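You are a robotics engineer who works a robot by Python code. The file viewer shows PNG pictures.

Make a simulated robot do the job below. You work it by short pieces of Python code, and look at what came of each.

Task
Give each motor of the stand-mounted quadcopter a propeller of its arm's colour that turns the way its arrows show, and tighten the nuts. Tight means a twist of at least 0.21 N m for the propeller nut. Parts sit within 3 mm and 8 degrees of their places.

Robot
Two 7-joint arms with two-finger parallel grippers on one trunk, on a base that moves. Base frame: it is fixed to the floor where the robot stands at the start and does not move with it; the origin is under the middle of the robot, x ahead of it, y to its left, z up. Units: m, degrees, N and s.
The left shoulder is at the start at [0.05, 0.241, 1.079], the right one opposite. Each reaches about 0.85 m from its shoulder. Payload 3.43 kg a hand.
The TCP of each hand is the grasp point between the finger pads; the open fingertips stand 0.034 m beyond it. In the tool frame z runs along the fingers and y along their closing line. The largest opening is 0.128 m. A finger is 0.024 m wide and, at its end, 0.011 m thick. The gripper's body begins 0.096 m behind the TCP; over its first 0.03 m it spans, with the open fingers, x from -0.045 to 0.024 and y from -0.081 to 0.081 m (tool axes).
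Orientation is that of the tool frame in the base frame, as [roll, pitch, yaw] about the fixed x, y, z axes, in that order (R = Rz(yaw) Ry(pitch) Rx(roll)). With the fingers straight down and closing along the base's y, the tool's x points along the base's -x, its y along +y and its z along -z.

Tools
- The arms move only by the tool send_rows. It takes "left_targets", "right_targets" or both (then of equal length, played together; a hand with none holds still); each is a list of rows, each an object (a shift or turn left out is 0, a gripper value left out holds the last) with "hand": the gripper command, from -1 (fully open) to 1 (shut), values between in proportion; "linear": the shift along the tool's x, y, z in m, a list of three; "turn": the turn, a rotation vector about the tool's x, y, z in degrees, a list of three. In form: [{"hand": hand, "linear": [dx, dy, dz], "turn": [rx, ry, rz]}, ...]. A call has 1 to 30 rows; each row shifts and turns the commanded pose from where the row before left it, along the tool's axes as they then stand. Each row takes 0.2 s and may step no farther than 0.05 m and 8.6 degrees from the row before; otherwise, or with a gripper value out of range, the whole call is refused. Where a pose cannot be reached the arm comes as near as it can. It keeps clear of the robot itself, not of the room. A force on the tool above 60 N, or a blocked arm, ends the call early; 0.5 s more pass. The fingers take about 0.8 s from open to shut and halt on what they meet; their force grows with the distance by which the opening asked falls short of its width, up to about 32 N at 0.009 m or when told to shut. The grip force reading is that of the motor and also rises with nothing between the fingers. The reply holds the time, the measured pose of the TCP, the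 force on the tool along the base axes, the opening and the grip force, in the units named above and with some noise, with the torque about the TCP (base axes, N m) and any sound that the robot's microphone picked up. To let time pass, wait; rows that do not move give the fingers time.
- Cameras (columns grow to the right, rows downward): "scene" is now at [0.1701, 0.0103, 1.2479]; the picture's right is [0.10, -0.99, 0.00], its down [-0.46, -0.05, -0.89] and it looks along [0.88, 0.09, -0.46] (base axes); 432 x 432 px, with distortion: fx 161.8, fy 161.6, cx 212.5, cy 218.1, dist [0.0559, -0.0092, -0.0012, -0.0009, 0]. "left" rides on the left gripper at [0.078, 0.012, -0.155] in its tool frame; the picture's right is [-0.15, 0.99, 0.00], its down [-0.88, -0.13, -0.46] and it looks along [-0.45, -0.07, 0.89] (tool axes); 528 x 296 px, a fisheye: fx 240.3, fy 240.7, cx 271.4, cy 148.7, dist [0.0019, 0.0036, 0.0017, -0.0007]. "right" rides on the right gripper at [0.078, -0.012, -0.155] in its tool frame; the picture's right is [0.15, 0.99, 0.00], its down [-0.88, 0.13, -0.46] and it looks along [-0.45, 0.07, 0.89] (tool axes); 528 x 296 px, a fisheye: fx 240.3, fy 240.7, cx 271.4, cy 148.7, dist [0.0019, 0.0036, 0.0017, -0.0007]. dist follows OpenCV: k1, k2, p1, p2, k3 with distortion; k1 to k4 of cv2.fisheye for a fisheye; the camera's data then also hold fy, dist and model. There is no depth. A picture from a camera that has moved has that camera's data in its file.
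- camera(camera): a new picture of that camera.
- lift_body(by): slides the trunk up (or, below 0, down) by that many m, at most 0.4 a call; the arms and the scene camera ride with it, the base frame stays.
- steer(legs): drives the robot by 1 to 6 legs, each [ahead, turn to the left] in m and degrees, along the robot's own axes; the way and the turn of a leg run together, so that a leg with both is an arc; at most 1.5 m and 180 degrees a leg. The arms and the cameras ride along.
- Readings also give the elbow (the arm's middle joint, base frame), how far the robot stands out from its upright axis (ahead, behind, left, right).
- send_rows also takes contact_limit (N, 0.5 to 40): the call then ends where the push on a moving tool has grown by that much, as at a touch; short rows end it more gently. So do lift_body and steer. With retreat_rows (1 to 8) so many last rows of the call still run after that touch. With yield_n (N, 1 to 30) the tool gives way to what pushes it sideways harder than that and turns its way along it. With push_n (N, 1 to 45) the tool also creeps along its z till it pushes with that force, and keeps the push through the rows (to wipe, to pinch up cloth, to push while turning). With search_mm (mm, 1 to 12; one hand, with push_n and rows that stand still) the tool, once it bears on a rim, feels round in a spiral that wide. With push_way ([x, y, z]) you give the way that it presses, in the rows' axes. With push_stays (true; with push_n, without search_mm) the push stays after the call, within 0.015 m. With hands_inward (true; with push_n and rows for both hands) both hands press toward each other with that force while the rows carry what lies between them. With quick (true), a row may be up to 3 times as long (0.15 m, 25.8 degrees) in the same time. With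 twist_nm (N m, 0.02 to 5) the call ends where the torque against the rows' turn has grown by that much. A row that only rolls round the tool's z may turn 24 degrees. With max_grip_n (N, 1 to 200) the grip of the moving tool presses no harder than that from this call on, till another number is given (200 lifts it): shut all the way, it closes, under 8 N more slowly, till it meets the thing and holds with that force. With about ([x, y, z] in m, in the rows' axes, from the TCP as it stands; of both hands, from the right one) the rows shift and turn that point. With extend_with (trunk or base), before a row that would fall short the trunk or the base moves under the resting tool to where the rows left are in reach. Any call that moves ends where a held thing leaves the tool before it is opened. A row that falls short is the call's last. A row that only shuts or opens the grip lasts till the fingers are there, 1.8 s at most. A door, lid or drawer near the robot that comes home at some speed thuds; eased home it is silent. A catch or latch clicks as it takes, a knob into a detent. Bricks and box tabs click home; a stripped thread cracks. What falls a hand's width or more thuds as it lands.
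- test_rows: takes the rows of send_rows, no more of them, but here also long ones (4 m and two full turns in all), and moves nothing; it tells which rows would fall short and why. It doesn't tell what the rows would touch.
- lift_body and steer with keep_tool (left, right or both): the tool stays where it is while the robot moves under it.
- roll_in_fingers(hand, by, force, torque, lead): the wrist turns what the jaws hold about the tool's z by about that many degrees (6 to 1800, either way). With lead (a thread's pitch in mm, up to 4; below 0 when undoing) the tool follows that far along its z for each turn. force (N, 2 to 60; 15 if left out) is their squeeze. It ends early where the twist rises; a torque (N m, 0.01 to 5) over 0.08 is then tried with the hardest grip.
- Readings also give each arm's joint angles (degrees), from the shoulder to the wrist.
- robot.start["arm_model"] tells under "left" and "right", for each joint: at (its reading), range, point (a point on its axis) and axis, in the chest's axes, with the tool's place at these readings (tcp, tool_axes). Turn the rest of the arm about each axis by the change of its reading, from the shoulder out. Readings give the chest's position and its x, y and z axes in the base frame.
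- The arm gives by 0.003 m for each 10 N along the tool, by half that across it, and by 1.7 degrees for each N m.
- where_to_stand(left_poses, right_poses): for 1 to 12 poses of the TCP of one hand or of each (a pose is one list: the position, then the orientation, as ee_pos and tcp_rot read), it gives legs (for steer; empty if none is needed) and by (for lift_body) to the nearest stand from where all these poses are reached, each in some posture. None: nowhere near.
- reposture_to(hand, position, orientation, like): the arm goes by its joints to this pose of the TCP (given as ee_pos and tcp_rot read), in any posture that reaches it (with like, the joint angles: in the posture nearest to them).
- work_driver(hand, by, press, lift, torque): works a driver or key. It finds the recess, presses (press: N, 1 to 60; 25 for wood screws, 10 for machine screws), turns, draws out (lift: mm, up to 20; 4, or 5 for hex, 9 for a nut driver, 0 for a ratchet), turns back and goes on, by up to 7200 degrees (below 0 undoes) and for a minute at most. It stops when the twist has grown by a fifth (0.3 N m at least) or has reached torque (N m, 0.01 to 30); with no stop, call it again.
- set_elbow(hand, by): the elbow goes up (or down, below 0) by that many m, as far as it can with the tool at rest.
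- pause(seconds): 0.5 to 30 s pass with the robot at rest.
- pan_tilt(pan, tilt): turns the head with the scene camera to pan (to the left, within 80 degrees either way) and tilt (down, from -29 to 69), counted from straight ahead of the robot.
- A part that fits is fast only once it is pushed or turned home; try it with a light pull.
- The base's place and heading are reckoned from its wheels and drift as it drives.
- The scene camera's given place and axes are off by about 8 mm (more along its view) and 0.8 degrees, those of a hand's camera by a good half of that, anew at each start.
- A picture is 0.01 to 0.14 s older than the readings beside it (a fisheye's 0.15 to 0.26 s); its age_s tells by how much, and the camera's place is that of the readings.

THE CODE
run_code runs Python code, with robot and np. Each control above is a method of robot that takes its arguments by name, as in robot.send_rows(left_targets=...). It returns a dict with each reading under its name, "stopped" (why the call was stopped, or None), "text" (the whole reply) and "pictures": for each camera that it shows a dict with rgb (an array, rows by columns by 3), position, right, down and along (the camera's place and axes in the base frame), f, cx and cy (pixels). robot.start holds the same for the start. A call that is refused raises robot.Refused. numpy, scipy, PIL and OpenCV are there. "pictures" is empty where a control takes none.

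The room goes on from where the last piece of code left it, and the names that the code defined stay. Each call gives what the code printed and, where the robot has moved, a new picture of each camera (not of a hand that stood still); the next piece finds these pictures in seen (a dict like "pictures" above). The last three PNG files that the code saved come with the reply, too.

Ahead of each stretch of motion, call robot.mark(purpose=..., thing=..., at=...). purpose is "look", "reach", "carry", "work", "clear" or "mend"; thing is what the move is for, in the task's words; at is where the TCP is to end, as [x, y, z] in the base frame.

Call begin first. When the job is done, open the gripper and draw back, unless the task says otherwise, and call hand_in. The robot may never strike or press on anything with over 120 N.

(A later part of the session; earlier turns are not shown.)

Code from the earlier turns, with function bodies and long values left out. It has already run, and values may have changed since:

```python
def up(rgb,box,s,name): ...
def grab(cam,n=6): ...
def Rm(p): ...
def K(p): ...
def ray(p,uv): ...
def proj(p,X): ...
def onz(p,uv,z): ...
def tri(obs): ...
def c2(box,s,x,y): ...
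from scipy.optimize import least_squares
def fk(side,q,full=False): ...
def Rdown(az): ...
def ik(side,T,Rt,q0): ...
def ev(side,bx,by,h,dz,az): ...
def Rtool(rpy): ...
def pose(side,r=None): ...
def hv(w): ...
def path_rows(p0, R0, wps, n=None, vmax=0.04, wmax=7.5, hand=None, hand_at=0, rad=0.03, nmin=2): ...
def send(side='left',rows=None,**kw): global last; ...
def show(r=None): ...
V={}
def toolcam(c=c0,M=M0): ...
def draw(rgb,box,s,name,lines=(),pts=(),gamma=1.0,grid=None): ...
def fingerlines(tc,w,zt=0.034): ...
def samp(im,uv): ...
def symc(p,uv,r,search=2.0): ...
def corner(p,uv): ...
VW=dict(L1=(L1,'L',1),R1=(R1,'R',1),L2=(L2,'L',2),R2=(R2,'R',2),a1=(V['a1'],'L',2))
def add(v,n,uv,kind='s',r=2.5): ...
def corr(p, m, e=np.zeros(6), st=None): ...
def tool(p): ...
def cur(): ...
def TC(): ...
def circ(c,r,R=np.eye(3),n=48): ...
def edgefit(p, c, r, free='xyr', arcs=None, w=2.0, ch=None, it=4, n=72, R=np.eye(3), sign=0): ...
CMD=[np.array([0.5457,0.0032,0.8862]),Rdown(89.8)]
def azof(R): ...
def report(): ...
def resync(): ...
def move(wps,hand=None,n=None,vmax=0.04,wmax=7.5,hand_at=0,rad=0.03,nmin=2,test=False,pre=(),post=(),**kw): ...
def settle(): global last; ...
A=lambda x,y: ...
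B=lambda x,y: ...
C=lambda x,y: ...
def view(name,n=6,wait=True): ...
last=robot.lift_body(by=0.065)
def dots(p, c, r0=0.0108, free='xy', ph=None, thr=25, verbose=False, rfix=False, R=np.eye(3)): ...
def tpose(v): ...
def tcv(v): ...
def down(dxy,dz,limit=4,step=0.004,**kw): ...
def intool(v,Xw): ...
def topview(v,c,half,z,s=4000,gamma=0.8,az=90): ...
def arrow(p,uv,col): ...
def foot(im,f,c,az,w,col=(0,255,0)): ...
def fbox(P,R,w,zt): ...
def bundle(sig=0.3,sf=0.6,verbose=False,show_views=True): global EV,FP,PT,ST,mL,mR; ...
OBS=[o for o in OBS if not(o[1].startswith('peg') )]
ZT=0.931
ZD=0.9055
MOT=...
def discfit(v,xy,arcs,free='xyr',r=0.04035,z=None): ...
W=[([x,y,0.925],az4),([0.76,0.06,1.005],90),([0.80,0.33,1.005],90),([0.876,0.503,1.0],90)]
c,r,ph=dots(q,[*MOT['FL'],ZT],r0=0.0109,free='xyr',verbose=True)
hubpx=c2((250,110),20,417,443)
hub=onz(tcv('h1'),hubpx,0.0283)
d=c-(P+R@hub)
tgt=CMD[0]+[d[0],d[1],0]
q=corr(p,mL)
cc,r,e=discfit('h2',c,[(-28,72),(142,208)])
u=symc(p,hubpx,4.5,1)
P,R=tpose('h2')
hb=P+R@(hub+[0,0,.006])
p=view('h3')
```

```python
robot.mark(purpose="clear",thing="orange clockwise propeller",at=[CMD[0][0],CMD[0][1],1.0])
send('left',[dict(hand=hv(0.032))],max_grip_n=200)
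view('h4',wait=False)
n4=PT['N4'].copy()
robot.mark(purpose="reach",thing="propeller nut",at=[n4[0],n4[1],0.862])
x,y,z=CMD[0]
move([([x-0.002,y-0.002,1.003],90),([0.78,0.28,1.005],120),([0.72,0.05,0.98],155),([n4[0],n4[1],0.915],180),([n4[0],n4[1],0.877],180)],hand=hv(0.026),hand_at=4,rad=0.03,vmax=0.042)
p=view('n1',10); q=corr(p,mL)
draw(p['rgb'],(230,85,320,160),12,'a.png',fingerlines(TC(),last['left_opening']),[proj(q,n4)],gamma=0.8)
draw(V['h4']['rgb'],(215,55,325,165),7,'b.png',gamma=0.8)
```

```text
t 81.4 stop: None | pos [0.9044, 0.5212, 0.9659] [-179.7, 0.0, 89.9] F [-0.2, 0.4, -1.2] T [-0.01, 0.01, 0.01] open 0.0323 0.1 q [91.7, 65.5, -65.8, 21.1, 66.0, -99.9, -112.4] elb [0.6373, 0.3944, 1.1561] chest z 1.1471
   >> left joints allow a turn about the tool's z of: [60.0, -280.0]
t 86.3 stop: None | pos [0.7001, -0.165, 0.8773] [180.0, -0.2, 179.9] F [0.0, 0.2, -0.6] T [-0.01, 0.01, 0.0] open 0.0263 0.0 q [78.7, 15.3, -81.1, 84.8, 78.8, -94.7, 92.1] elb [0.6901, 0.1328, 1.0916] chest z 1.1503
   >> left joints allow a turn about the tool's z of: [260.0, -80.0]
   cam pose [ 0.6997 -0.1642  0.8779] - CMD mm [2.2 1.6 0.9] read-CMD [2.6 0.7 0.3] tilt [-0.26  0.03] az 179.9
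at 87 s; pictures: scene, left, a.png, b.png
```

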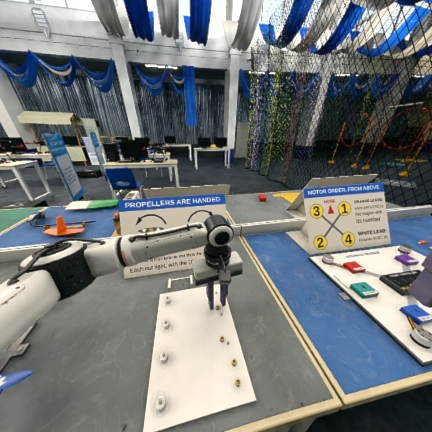

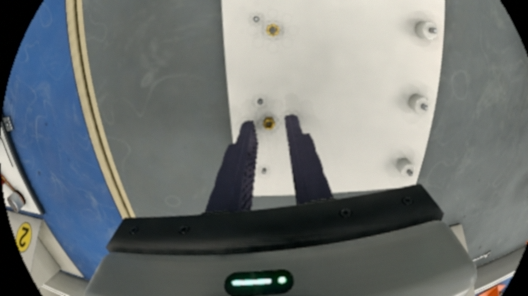

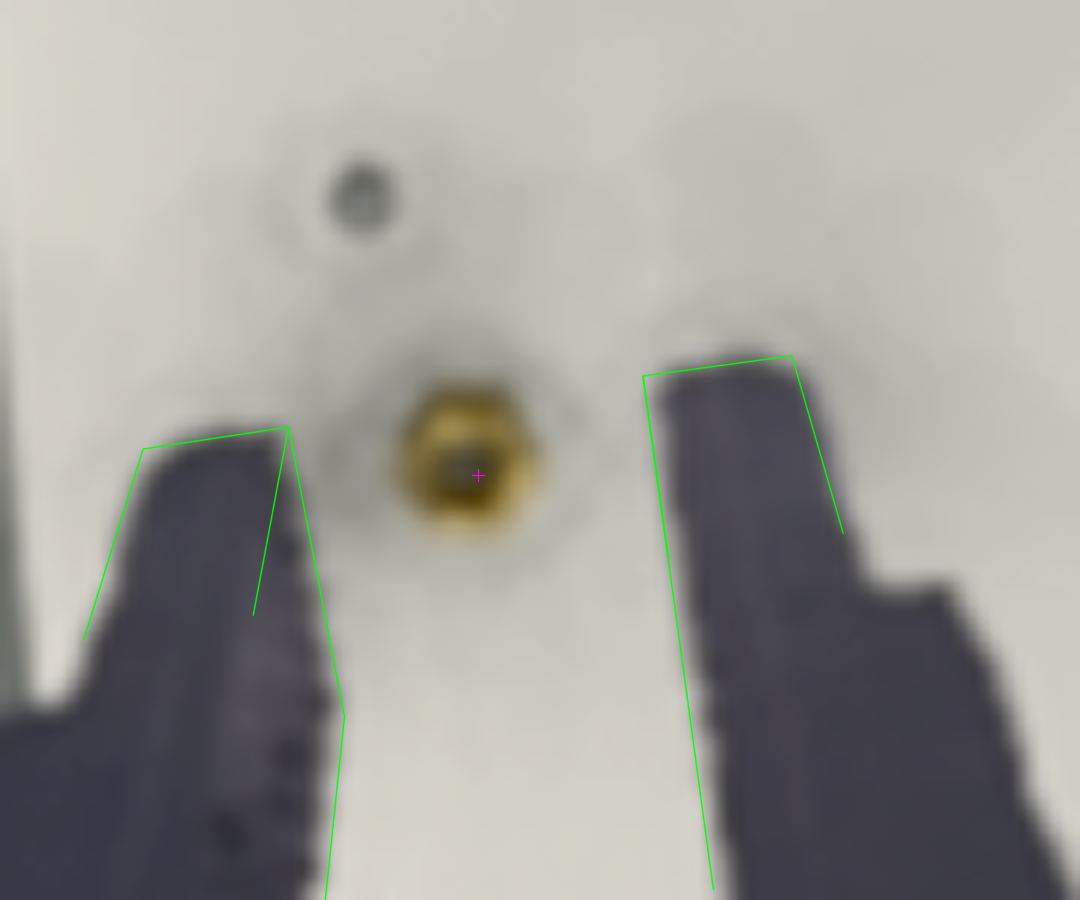

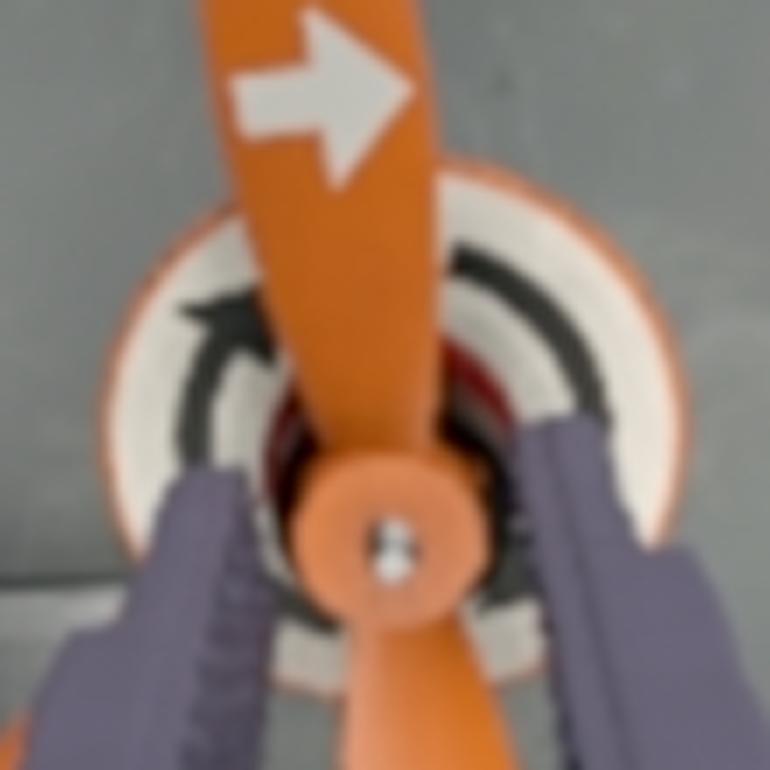

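```python
from scipy.spatial import ConvexHull
from scipy.special import erf
def hexpts(c,ph,af,h):
    a=np.radians(ph+30+60*np.arange(6)); r=af/np.sqrt(3)
    b=np.c_[r*np.cos(a),r*np.sin(a),0*a]+c
    return np.r_[b,b+[0,0,h]]
def nutfit(q,c,h=0.006,af=0.010,free=(),verbose=True,zb=0.826):
    # ph: azimuth of a flat's normal
    im=q['rgb'].astype(float); u0=proj(q,[c[0],c[1],zb+h/2]); rad=np.linalg.norm(proj(q,[c[0],c[1]+.006,zb])-proj(q,[c[0],c[1],zb]))+4.5
    g=np.mgrid[-14:15,-14:15].reshape(2,-1).T+np.round(u0).astype(int); g=g[np.linalg.norm(g-u0,axis=1)<rad]
    y=(im[g[:,1],g[:,0],2]+5)/(im[g[:,1],g[:,0],0]+5); B=im[g[:,1],g[:,0],2]
    def sd(c,ph,af,h):
        uv=proj(q,hexpts([c[0],c[1],zb],ph,af,h)); E=ConvexHull(uv).equations; return g@E[:,:2].T+E[:,2]
    def f(x,w):
        D=sd(x[:2],x[2],x[3],x[4]); m=np.prod(0.5-0.5*erf(D/(x[5]*np.sqrt(2))),1)
        A=np.c_[m,1-m,(1-m)*(g[:,0]-u0[0]),(1-m)*(g[:,1]-u0[1])]*w[:,None]
        k=np.linalg.lstsq(A,B*w,rcond=None)[0]
        return np.r_[(A@k-B*w)/4,(x[3]-af)/(1e-3 if 'af' in free else 2e-5),(x[4]-h)/(4e-3 if 'h' in free else 2e-5),(x[5]-1)/.2]
    best=None;x=np.array([c[0],c[1],0,af,h,1.])
    for it in range(2):
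        w=(sd(x[:2],x[2],af,h).max(1)>-2.0).astype(float)
        S=[least_squares(f,np.r_[x[:2],ph,af,h,1.],args=(w,),x_scale=[1e-3,1e-3,10,1e-3,1e-3,1]) for ph in(0,15,30,45)]
        s=min(S,key=lambda s:s.cost);x=s.x
    if verbose: print('nut',x[:2],'flat az',round(x[2]%60,1),'af',round(x[3],4),'h',round(x[4],4),'blur',round(x[5],2),'cost',round(s.cost,1))
    return x
VW['n1']=(V['n1'],'L',2); VW['g2']=(V['g2'],'L',2)
for v,ns in (('n1',['N4','N3','pin3','pin4','pin5']),('g2',['N1','N2','N3','pin5','mc2'])):
    for n in ns:
        u=proj(corr(V[v],mL),PT[n])
        if n.startswith('mc'): add(v,n,u,'c')
        else:
            pp=dict(V[v]);pp['rgb']=V[v]['rgb'][...,2:3]
            OBS.append((v,n,symc(pp,u,7 if n[0]=='N' and v=='n1' else 4.5 if n[0]=='N' else 3.5,2)))
bundle(verbose=True)
q=corr(V['n1'],mL,EV['n1'])
xn=nutfit(q,PT['N4'],free=('h','af')); nutfit(q,PT['N3'],free=('h','af'))
q2=corr(V['g2'],mL,EV['g2']); nutfit(q2,PT['N2'],free=('h','af'));nutfit(q2,PT['N1'],free=('h','af'));
nutfit(corr(V['g1'],mL),PT['N4']+[.0007,.0005,0],free=('h','af'));
def hexlines(q,x,zb=0.826):
    H=hexpts([x[0],x[1],zb],x[2],x[3],x[4]); return [proj(q,H[[0,1,2,3,4,5,0]]),(proj(q,H[[6,7,8,9,10,11,6]]),(255,0,0))]
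draw(V['n1']['rgb'],(254,108,284,138),30,'a.png',hexlines(q,xn),gamma=0.9)
draw(V['n1']['rgb'],(248,10,288,45),25,'b.png',gamma=0.9)
```

```text
mL [  0.8971   0.4989 -10.9904] [-0.0331 -0.0253  0.267 ] fp [0.0148 0.0008] cost 93.3
L1 rms 0.54 max 2.51 [-0.1  0.3  0.1] [ 0.11  0.06 -0.06]
R1 rms 0.47 max 1.72 [ 0.1 -0.4 -0. ] [-0.08 -0.01  0.07]
L2 rms 0.17 max 0.39 [-0.1 -0.2 -0.5] [-0.05  0.01 -0.05]
R2 rms 0.46 max 1.75 [-0.   0.6  0. ] [ 0.09 -0.02 -0.08]
a1 rms 0.17 max 0.31 [-0.3 -0.4  0.1] [-0.08  0.05  0.19]
a2 rms 0.23 max 0.39 [-0.2  0.1  1.2] [-0.04 -0.04  0.02]
a3 rms 0.07 max 0.1 [-0.6 -0.3 -0. ] [-0.03  0.08 -0.05]
b1 rms 0.03 max 0.04 [-0.1 -0.2  0.1] [-0.03  0.01  0.  ]
c1 rms 0.18 max 0.37 [-0.3 -0.3 -0.6] [ 0.01 -0.01 -0.04]
e1 rms 0.2 max 0.26 [ 0.4  0.7 -0.3] [ 0.08 -0.   -0.02]
R4 rms 0.3 max 1.03 [ 0.  -0.1 -0. ] [ 0.02  0.01 -0.02]
e3 rms 0.14 max 0.2 [ 0.2 -0.2  0. ] [-0.03  0.03 -0.02]
n1 rms 0.07 max 0.11 [0.5 0.2 0.1] [ 0.03 -0.06  0.03]
g2 rms 0.09 max 0.18 [0.5 0.2 0.2] [ 0.01 -0.06 -0.07]
fing rms 0.39 max 0.65 [[-0.4, -0.3], [-0.4, -0.3], [0.1, -0.6], [0.3, 0.7], [0.2, 0.6], [0.1, -0.2], [0.1, -0.5]] 
touch rms 0.05 max 0.07 [0.1, 0.0] 
N1 [ 0.5258 -0.1532  0.8298]
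N2 [ 0.5591 -0.1595  0.8299]
N3 [ 0.6128 -0.1496  0.8299]
N4 [ 0.6966 -0.1663  0.8301]
NR [0.626  0.3031 0.9309]
P1 [0.5457 0.006  0.849 ]
P2 [ 0.6201 -0.0032  0.8488]
P3 [ 0.6819 -0.028   0.8324]
P4 [ 0.7259 -0.0839  0.8344]
mc1 [ 0.4937 -0.1791  0.826 ]
mc2 [0.52   0.0399 0.826 ]
mc4 [0.8079 0.0048 0.8242]
pin3 [ 0.6009 -0.1619  0.8279]
pin4 [ 0.6752 -0.1706  0.828 ]
pin5 [ 0.7495 -0.1796  0.8272]
nut [ 0.6973 -0.1663] flat az 49.7 af 0.011 h 0.0045 blur 1.32 cost 432.1
nut [ 0.6128 -0.1495] flat az 16.2 af 0.0105 h 0.0064 blur 1.22 cost 400.9
nut [ 0.5582 -0.1603] flat az 5.1 af 0.012 h 0.0058 blur 1.44 cost 253.3
nut [ 0.5251 -0.1537] flat az 59.4 af 0.0118 h 0.0065 blur 1.32 cost 257.8
nut [ 0.6978 -0.1658] flat az 49.1 af 0.0105 h 0.0069 blur 1.36 cost 273.6
at 87 s; pictures: a.png, b.png
```

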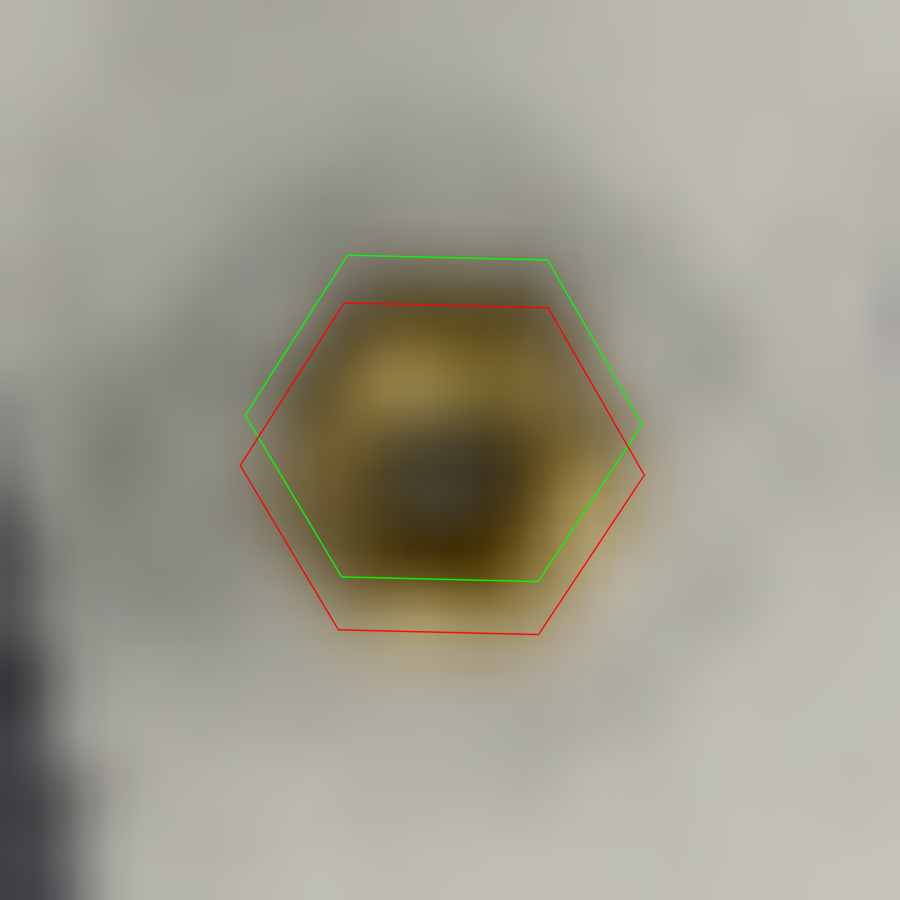

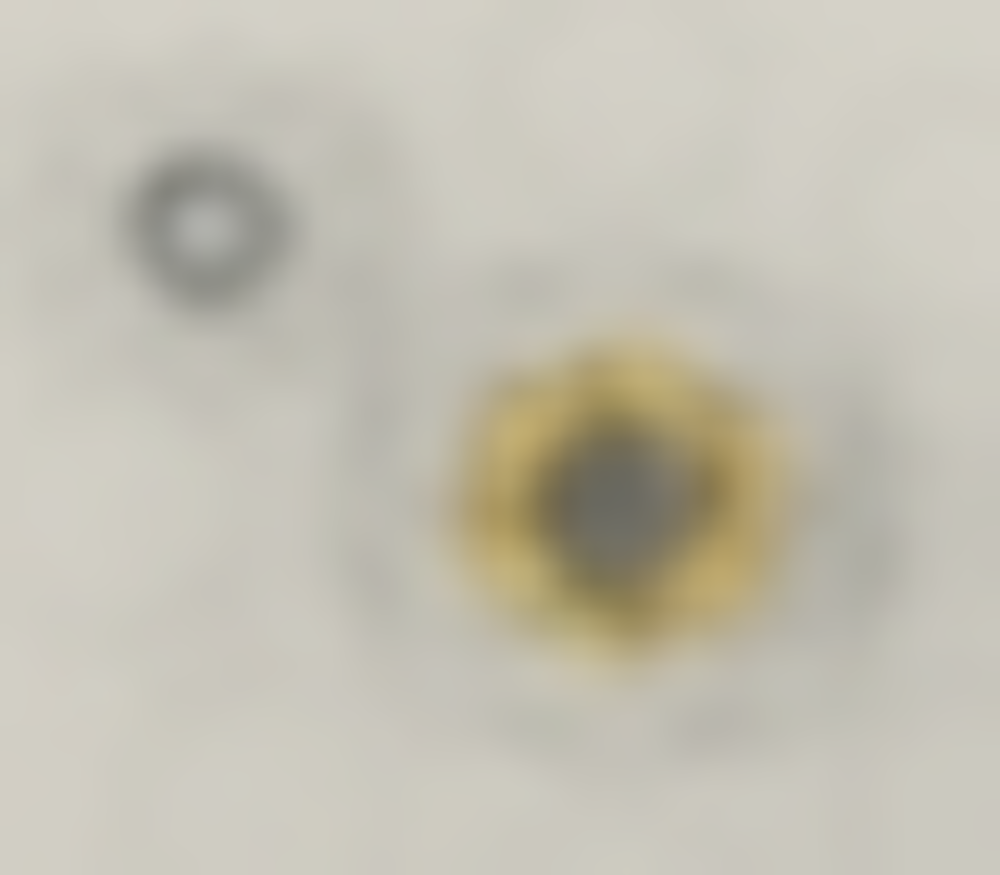

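```python
def locate(v,ns,it=2):
    # refine this view's pose from known mat points
    p=V[v];U={}
    pp=dict(p);pp['rgb']=p['rgb'][...,2:3]
    for n in ns:
        u=proj(corr(p,mL),PT[n]); U[n]=corner(p,u) if n.startswith('mc') else symc(pp,u,6.5 if n[0]=='N' else 3.5,2.5)
    def f(e): return np.r_[np.concatenate([proj(corr(p,mL,e),PT[n])-U[n] for n in ns])/0.15,e/np.array([.0007]*3+[np.radians(.12)]*3)]
    s=least_squares(f,np.zeros(6),x_scale=1e-3,loss='soft_l1',f_scale=2); EV[v]=s.x
    print('locate',v,(s.x[:3]*1e3).round(1),np.degrees(s.x[3:]).round(2),'res',(s.fun[:-6]*.15).round(1),'TCP',tpose(v)[0])
P,R=tpose('n1'); nc=np.array([0.6968,-0.1663]); print(P)
d=np.array([nc[0]-P[0],nc[1]-P[1],0.8625-P[2]])
move([(CMD[0]+d,199.5)],vmax=0.01,wmax=6)
p=view('n2',10); locate('n2',['N4','N3','pin3','pin4'])
print('nut in tool',intool('n2',PT['N4']))
draw(p['rgb'],(240,100,300,160),16,'a.png',fingerlines(TC(),last['left_opening']),[proj(TC(),[0,0,0.0365-0.007])],gamma=0.8)
```

```text
[ 0.6993 -0.1648  0.8775]
t 88.5 stop: None | pos [0.6973, -0.1671, 0.8625] [179.8, -0.1, -160.6] F [0.1, -0.1, 0.3] T [-0.02, -0.04, -0.01] open 0.0263 0.0 q [77.8, 14.7, -81.9, 84.3, 77.9, -93.8, 111.8] elb [0.6904, 0.1328, 1.0832] chest z 1.1459
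   >> left joints allow a turn about the tool's z of: [280.0, -60.0]
   cam pose [ 0.6975 -0.1669  0.8626] - CMD mm [2.5 0.4 0.6] read-CMD [2.3 0.2 0.5] tilt [-0.13  0.13] az 199.5
locate n2 [ 0.3 -0.2  0.5] [-0.01 -0.05  0.07] res [-0.1  0.1  0.1  0.  -0.2 -0.1  0.2 -0.1] TCP [ 0.6965 -0.1673  0.8628]
nut in tool [-0.0005  0.0009  0.0327]
at 89 s; pictures: scene, left, a.png
```

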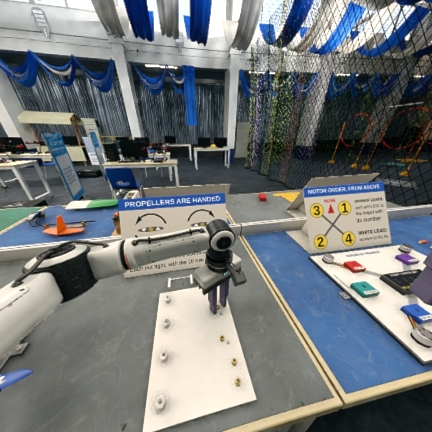

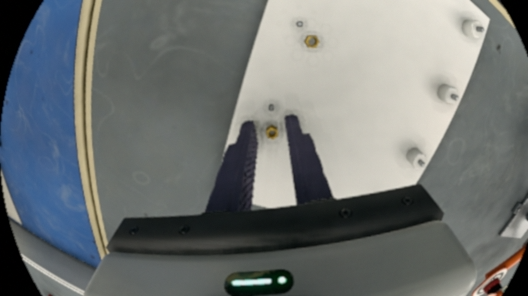

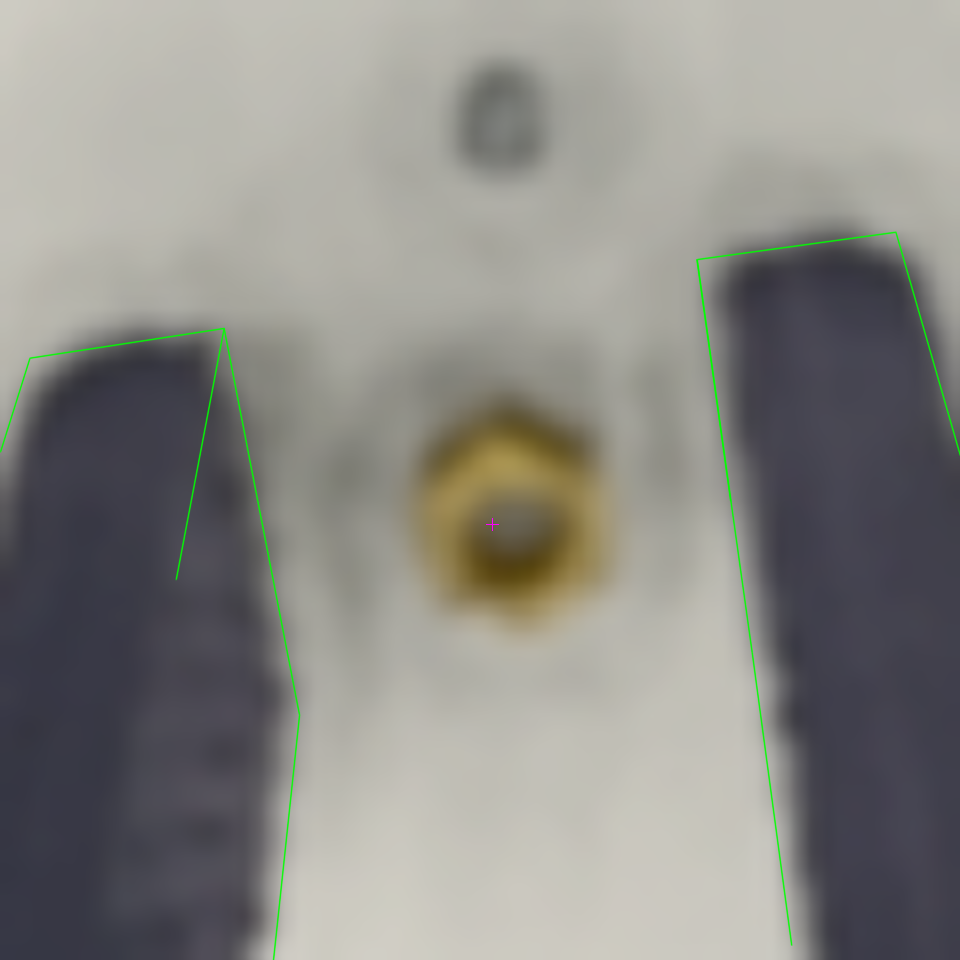

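```python
def tmove(d,hand=None,extra=(),**kw):
    row=dict(linear=[float(x) for x in d]); 
    if hand is not None: row['hand']=hand
    send('left',[row]+list(extra),**kw); CMD[0]=CMD[0]+CMD[1]@np.array(d)
tmove([-0.0005,0.0008,0.0007],extra=[dict(hand=1.0)],max_grip_n=18)
p=view('n3',10); show(); locate('n3',['N3','pin3','pin4'])
draw(p['rgb'],(250,110,290,150),24,'a.png',fingerlines(TC(),last['left_opening']),[proj(TC(),[0,0,0.036-0.007])],gamma=0.7)
```

```text
t 90.3 stop: None | pos [0.6964, -0.1666, 0.8618] [179.8, -0.1, -160.7] F [-0.5, 0.4, -0.6] T [0.0, 0.01, -0.02] open 0.0091 20.3 q [77.7, 14.7, -82.0, 84.3, 77.8, -93.7, 111.7] elb [0.6886, 0.1346, 1.0836] chest z 1.1459
   >> left joints allow a turn about the tool's z of: [280.0, -60.0]
t 90.8 stop: None | pos [0.6964, -0.1666, 0.8619] [179.8, -0.1, -160.7] F [1.0, -0.8, 0.6] T [0.02, -0.02, 0.03] open 0.009 19.9 q [77.7, 14.7, -82.0, 84.3, 77.8, -93.7, 111.7] elb [0.6886, 0.1346, 1.0836] chest z 1.1459
locate n3 [ 0.7 -0.4  1.6] [-0.03 -0.14  0.32] res [-0.1 -0.2 -0.1 -0.   0.2  0.3] TCP [ 0.6967 -0.1671  0.863 ]
at 91 s; pictures: scene, left, a.png
```

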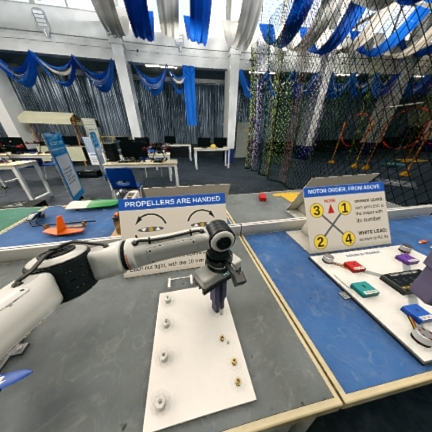

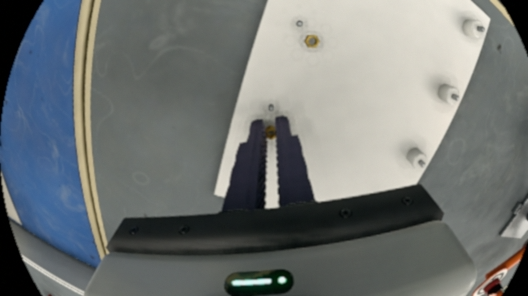

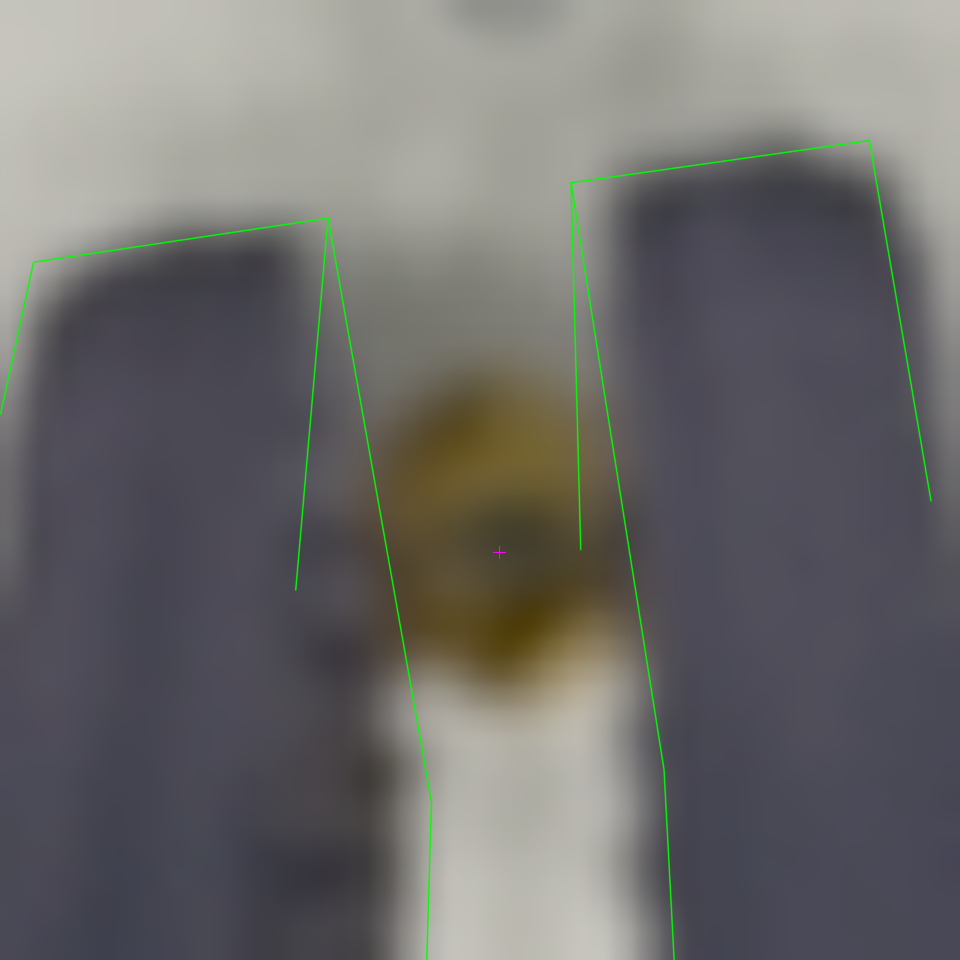

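```python
MOT['NR']=np.array([0.6259,0.3032])
robot.mark(purpose="carry",thing="propeller nut",at=[*MOT['NR'],0.978])
CMD[0]=CMD[0]+[0.0012,0.0003,0]   # my tally of the commanded pose, trued to the readings
x,y,z=CMD[0]
move([([x,y,0.92],199.5),([0.67,0.08,1.0],199.5),([0.640,0.26,1.003],199.5),([*MOT['NR'],0.998],199.5),([*MOT['NR'],0.9865],199.5)],rad=0.03,vmax=0.04)
p=view('o1',10); q=corr(p,mL)
draw(p['rgb'],(215,55,325,165),9,'a.png',[proj(q,circ([*MOT['NR'],ZD],0.0403))],[proj(q,[*MOT['NR'],0.9455])],gamma=0.8)
```

```text
t 94.4 stop: None | pos [0.6242, 0.3039, 0.9879] [179.9, -0.1, -160.7] F [0.6, 0.1, -0.4] T [0.0, -0.02, 0.01] open 0.009 20.4 q [89.5, 113.5, -72.6, 136.4, 102.7, -101.6, 67.5] elb [0.4148, 0.5088, 1.1577] chest z 1.1533
   >> left joints allow a turn about the tool's z of: [240.0, -100.0]
   cam pose [0.6246 0.3035 0.9869] - CMD mm [-1.3  0.3  0.4] read-CMD [-1.7  0.7  1.4] tilt [-0.1   0.03] az 199.4
at 95 s; pictures: scene, left, a.png
```

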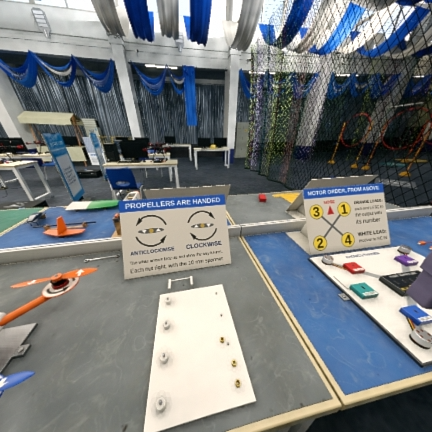

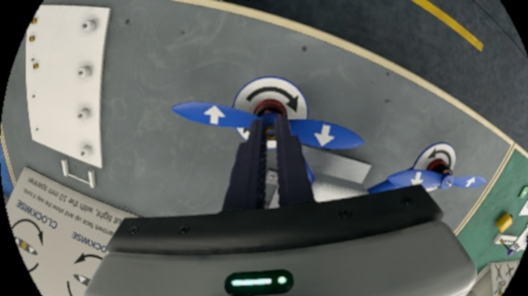

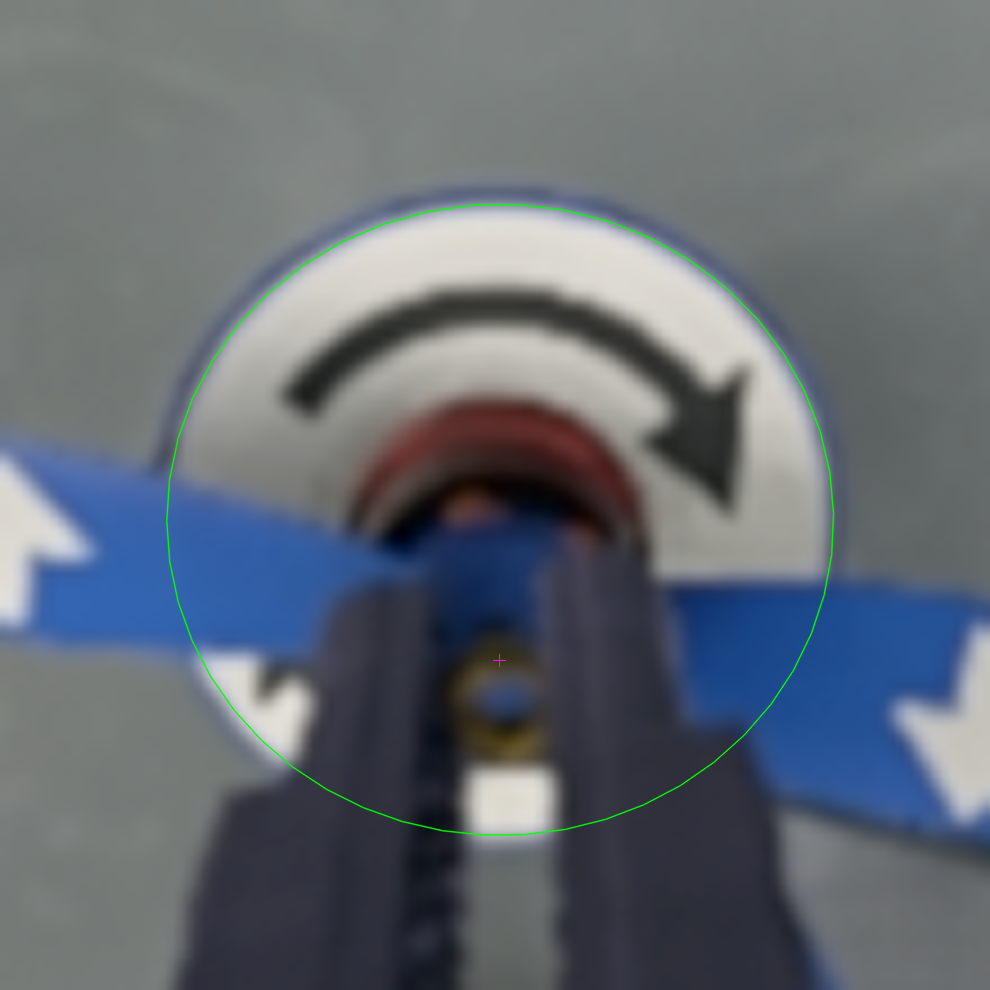

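```python
def autodisc(v,xy,r=0.04035,verbose=True,free='xyr'):
    # rim arcs where white lies inside and the coloured rim outside
    q=corr(V[v],mL,EV.get(v,np.zeros(6))); im=q['rgb'].astype(float); c=np.array([xy[0],xy[1],ZD])
    for it in range(2):
        a=np.arange(0,360,2.5); U=np.c_[np.cos(np.radians(a)),np.sin(np.radians(a)),0*a]
        I=samp(im,proj(q,c+0.0368*U)); O=samp(im,proj(q,c+0.047*U)); Rim=samp(im,proj(q,c+0.0418*U))
        ok=(I.min(1)>125)&(np.ptp(I,axis=1)<30)&(np.ptp(O,axis=1)<22)&(O.mean(1)>70)&(O.mean(1)<I.mean(1)-20)
        ok=ok&np.roll(ok,1)&np.roll(ok,-1)
        arcs=[(x-.1,x+.1) for x in a[ok]]
        c,rr,e=edgefit(q,c,r,free,arcs=arcs,ch=[.3,.7,0],sign=-1,w=2.5,n=144)
    if verbose: print('disc',c,'r',round(rr,5),'rms',round(e,2),'n',ok.sum(),'axis in tool at nut level',intool(v,[c[0],c[1],0.9455]))
    return c,rr
cc,r=autodisc('o1',MOT['NR'])
print(discfit('o1',cc,[(108,272),(314,332),(13,20)]))
for v,m in (('b2','NR'),('b5','NR'),('f2','NL'),('f4','NL'),('d4','FR'),('h4','FL')): print(v,end=' ');autodisc(v,MOT[m])
draw(V['o1']['rgb'],(255,117,285,147),30,'a.png',[proj(TC(),hexpts([-0.0004,0,z],90,0.010,0)[[0,1,2,3,4,5,0]]) for z in (0.029,0.036)],gamma=0.6)
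```

```text
disc [0.6262 0.3029 0.9055] r 0.04022 rms 0.12 n 72 axis in tool at nut level [-0.0009 -0.0009  0.0416]
(array([0.6262, 0.3029, 0.9055]), np.float64(0.04021157469448721), 0.1433822018301563)
b2 disc [0.6262 0.3025 0.9055] r 0.04037 rms 0.23 n 62 axis in tool at nut level [-0.0003  0.0018  0.0325]
b5 disc [0.6259 0.3034 0.9055] r 0.04017 rms 0.09 n 56 axis in tool at nut level [ 0.001  -0.0001  0.0196]
f2 disc [0.656  0.5515 0.9055] r 0.04023 rms 0.09 n 73 axis in tool at nut level [0.005  0.0005 0.0381]
f4 disc [0.6568 0.5521 0.9055] r 0.04015 rms 0.09 n 72 axis in tool at nut level [0.0057 0.001  0.0193]
d4 disc [0.8744 0.2738 0.9055] r 0.04052 rms 0.11 n 59 axis in tool at nut level [0.0017 0.0004 0.0202]
h4 disc [0.9039 0.5224 0.9055] r 0.04053 rms 0.11 n 66 axis in tool at nut level [0.0014 0.0004 0.02  ]
at 95 s; pictures: a.png
```

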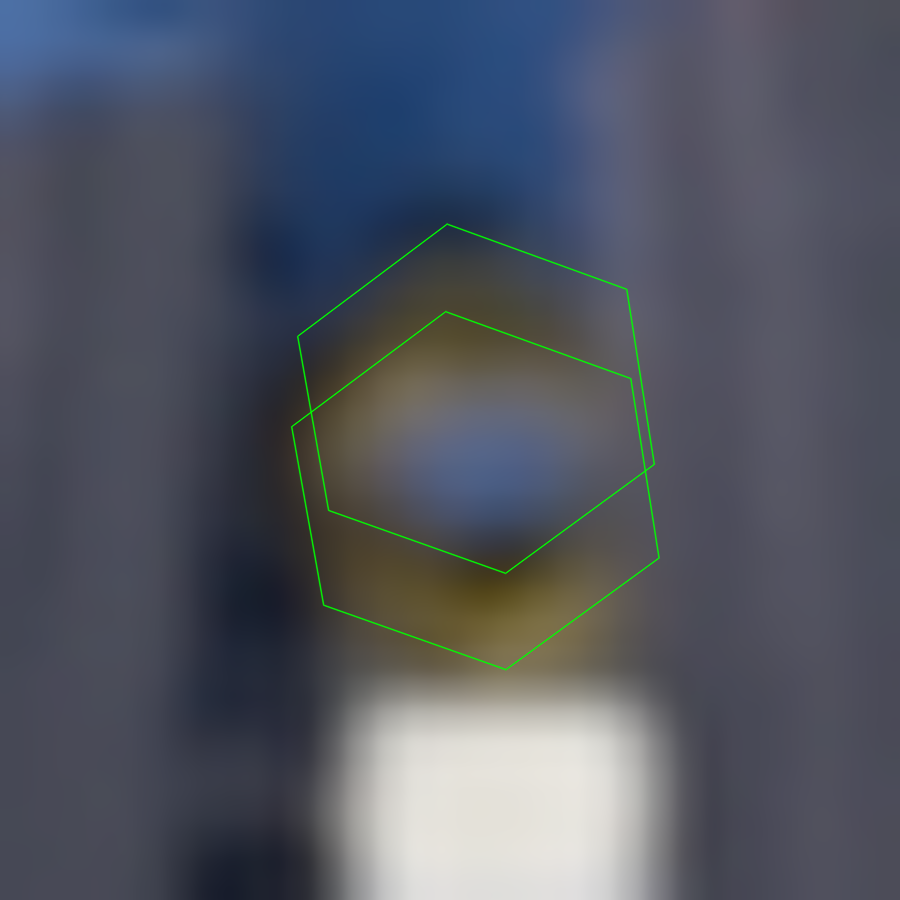

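```python
d=CMD[1]@np.array([0.0001,-0.0009,0])
down(d[:2],0.014,limit=3,step=0.002)
p=view('o2',10); show(); autodisc('o2',MOT['NR'])
draw(p['rgb'],(245,107,295,157),18,'a.png',gamma=0.6)
```

```text
t 96.7 stop: stopped in row 6 (left hand): the force on the tool changed by as much as was asked; the commanded pose now lies on the row's line, as far along as the tool got | pos [0.6258, 0.3023, 0.9817] [179.8, -0.1, -160.7] F [0.1, 1.3, 1.4] T [0.05, 0.04, -0.02] open 0.009 19.9 q [88.8, 113.4, -73.5, 136.7, 101.7, -100.3, 67.6] elb [0.4148, 0.5097, 1.1593] chest z 1.1533
   >> left joints allow a turn about the tool's z of: [240.0, -100.0]
   >> stopped in row 6 (left hand): the force on the tool changed by as much as was asked; the commanded pose now lies on the row's line, as far along as the tool got
   cam pose [0.6261 0.3021 0.9803] - CMD mm [ 0.  -0.2  7.8] read-CMD [-0.3 -0.   9.2] tilt [-0.27  0.22] az 199.4
t 97.2 stop: None | pos [0.6258, 0.3023, 0.9817] [179.7, 0.0, -160.6] F [0.6, 1.5, -0.4] T [0.06, -0.02, -0.03] open 0.009 19.9 q [88.7, 113.4, -73.4, 136.8, 101.6, -100.4, 67.8] elb [0.4148, 0.5097, 1.1593] chest z 1.1533
disc [0.6263 0.3028 0.9055] r 0.04024 rms 0.11 n 73 axis in tool at nut level [-0.0005  0.0003  0.0355]
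at 97 s; pictures: scene, left, a.png
```

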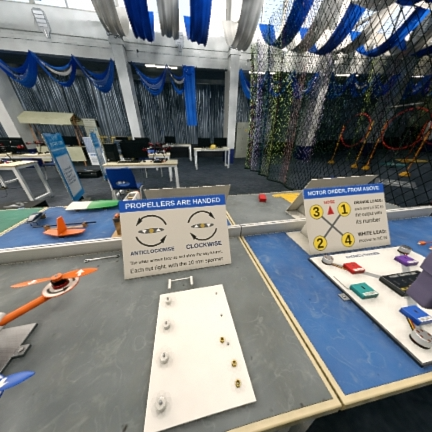

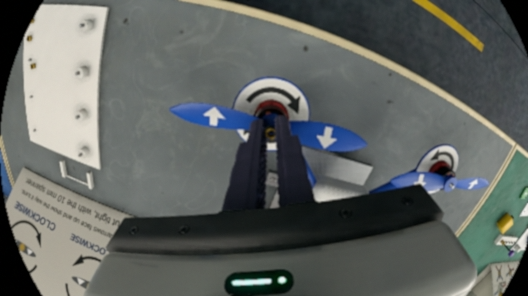

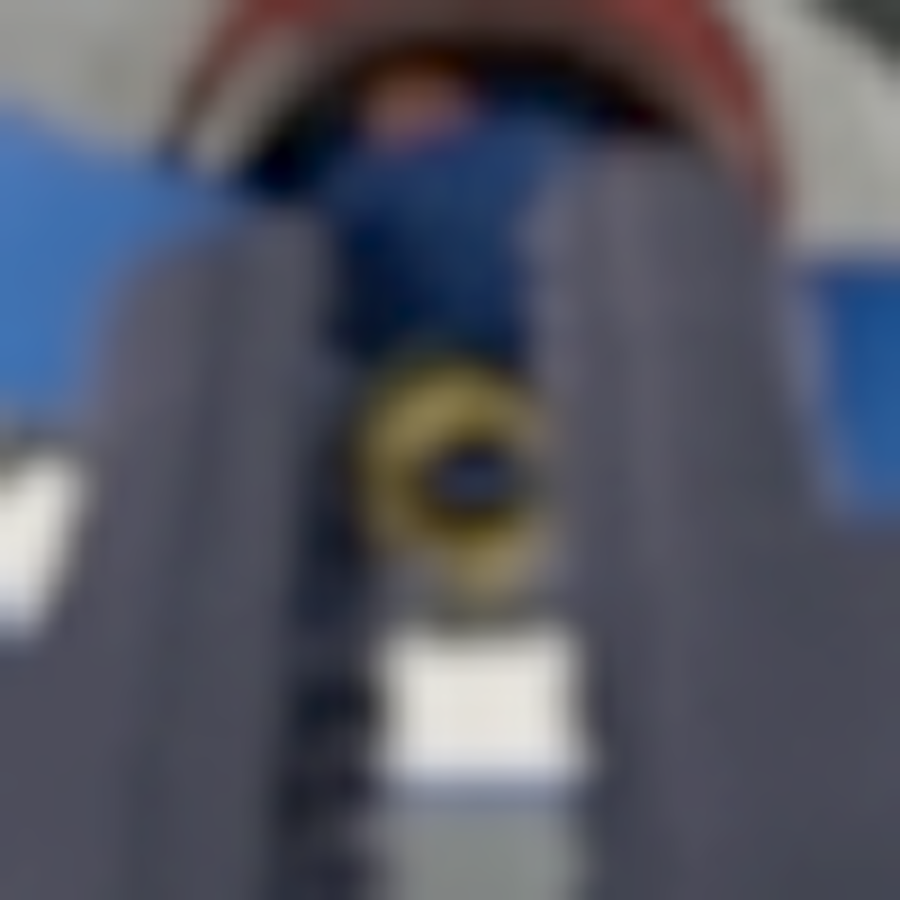

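```python
robot.mark(purpose="work",thing="propeller nut",at=[*MOT['NR'],0.976])
d=CMD[1].T@np.array([0,0.0002,0])
rows=[dict(linear=[float(v) for v in d])]+[dict(turn=[0,0,a]) for a in [10,18]+[22]*8+[16]]
try:
    send('left',rows,push_n=3,about=[-0.001,0,0.033],twist_nm=0.15)
except robot.Refused as e: print('refused',e)
resync(); report()
p=view('o3',10); show(); autodisc('o3',MOT['NR'])
draw(p['rgb'],(245,107,295,157),18,'a.png',gamma=0.6)
```

```text
t 100.2 stop: None | pos [0.6269, 0.3037, 0.98] [-179.8, 0.1, -20.7] F [0.4, 2.6, 2.9] T [0.07, -0.02, 0.03] open 0.009 19.9 q [86.9, 113.3, -72.4, 136.4, 101.5, -99.4, -152.6] elb [0.4178, 0.5089, 1.1642] chest z 1.1534
   >> left joints allow a turn about the tool's z of: [20.0, -330.0]
   cam pose [0.6272 0.3024 0.9802] - CMD mm [ 0.2 -0.7  0.1] read-CMD [-0.2  0.7 -0.1] tilt [0.   0.16] az 339.4
t 100.7 stop: None | pos [0.6269, 0.3037, 0.98] [-179.8, 0.1, -20.7] F [-0.7, 3.3, 3.0] T [0.09, -0.04, -0.03] open 0.009 19.5 q [86.9, 113.3, -72.4, 136.4, 101.6, -99.4, -152.6] elb [0.4178, 0.5089, 1.1642] chest z 1.1533
disc [0.6266 0.3031 0.9055] r 0.0402 rms 0.09 n 64 axis in tool at nut level [-0.0004  0.0002  0.0346]
at 101 s; pictures: scene, left, a.png
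```

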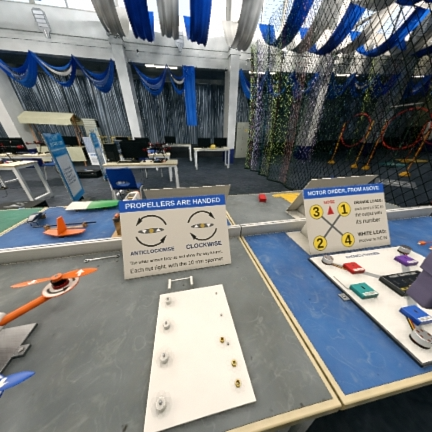

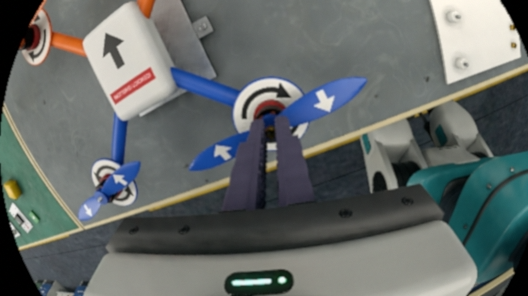

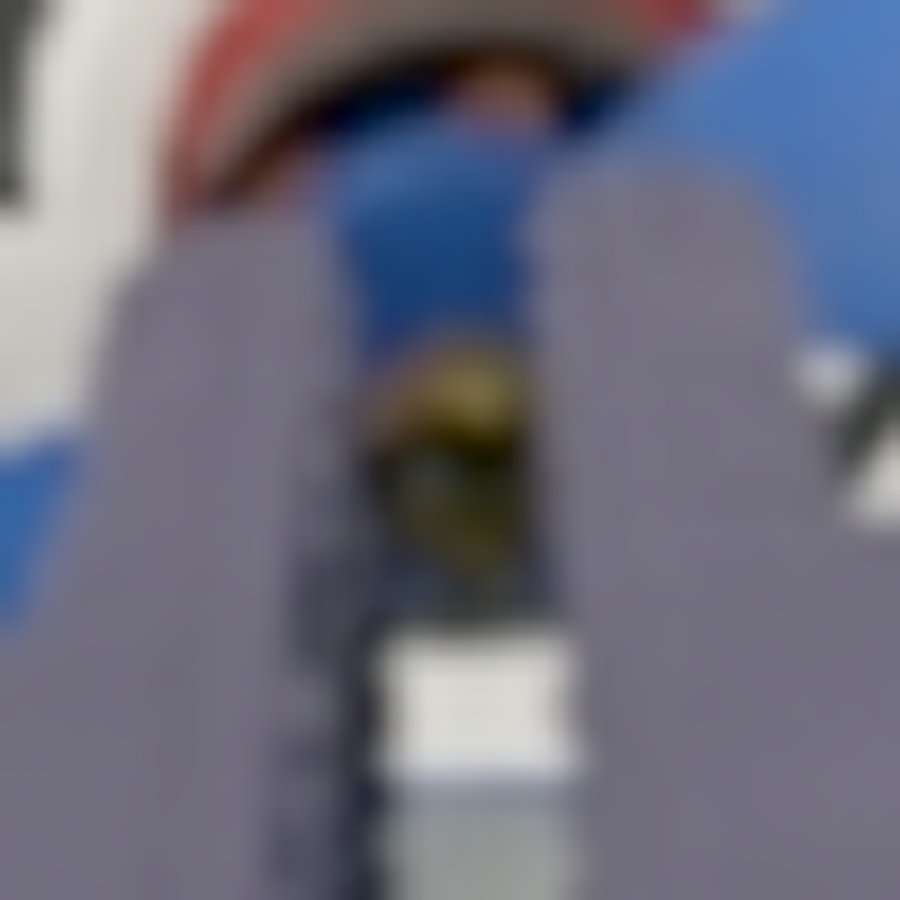

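```python
def meanF(n=2):
    Fs=[];Ts=[]
    for i in range(n):
        settle();Fs.append(last['left_wrist_force']);Ts.append(last['left_wrist_torque'])
    return np.mean(Fs,0),np.mean(Ts,0)
d=CMD[1].T@np.array([0,0.0004,0.002])
tmove(d,extra=[dict(linear=[0,0,0])]*3)
print(meanF())
```

```text
t 101.6 stop: None | pos [0.627, 0.3038, 0.9801] [179.9, 0.2, -20.5] F [1.2, -0.6, -5.3] T [-0.02, 0.02, 0.02] open 0.009 19.8 q [86.9, 113.4, -72.4, 136.2, 101.8, -99.4, -152.5] elb [0.4154, 0.5075, 1.1639] chest z 1.1533
   >> left joints allow a turn about the tool's z of: [20.0, -330.0]
(array([-0.15, -0.3 , -6.05]), array([-0.025, -0.03 ,  0.02 ]))
at 103 s; pictures: scene
```

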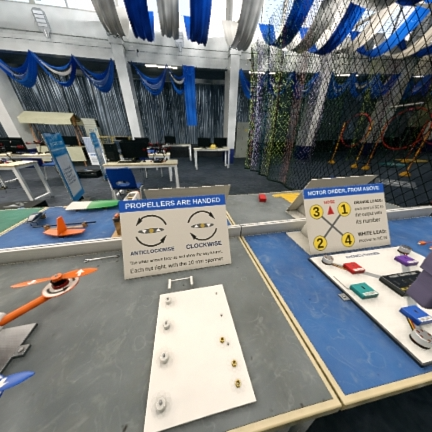

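```python
tmove([0,0,0.0014])
t0=last['clock']
last=robot.roll_in_fingers(hand='left',by=1080,force=12,lead=1.0); show()
resync()
p=view('o4',10); autodisc('o4',MOT['NR'])
draw(p['rgb'],(245,107,295,157),18,'a.png',[proj(TC(),circ([0,0,z],0.0058)) for z in (0.029,0.036)],gamma=0.6)
```

```text
t 102.9 stop: None | pos [0.6269, 0.3038, 0.9801] [179.9, 0.2, -20.5] F [-0.2, -0.6, -4.0] T [-0.03, 0.03, 0.02] open 0.009 18.9 q [86.9, 113.4, -72.4, 136.3, 101.8, -99.4, -152.6] elb [0.4154, 0.5075, 1.1639] chest z 1.1534
   >> left joints allow a turn about the tool's z of: [20.0, -330.0]
t 166.8 stop: None | pos [0.6264, 0.3044, 0.9765] [-179.3, 0.5, -21.9] F [-0.3, -0.7, 0.3] T [-0.03, -0.02, 0.03] open 0.0166 0.1 q [57.1, 120.2, -52.9, 136.9, 106.1, -84.4, -156.8] elb [0.4013, 0.4969, 1.2387] chest z 1.1533
   >> fingers rolled: 1080.0
   >> strokes: 7
disc [0.6272 0.3033 0.9055] r 0.04016 rms 0.13 n 71 axis in tool at nut level [0.001  0.0003 0.0307]
at 167 s; pictures: scene, left, a.png
```

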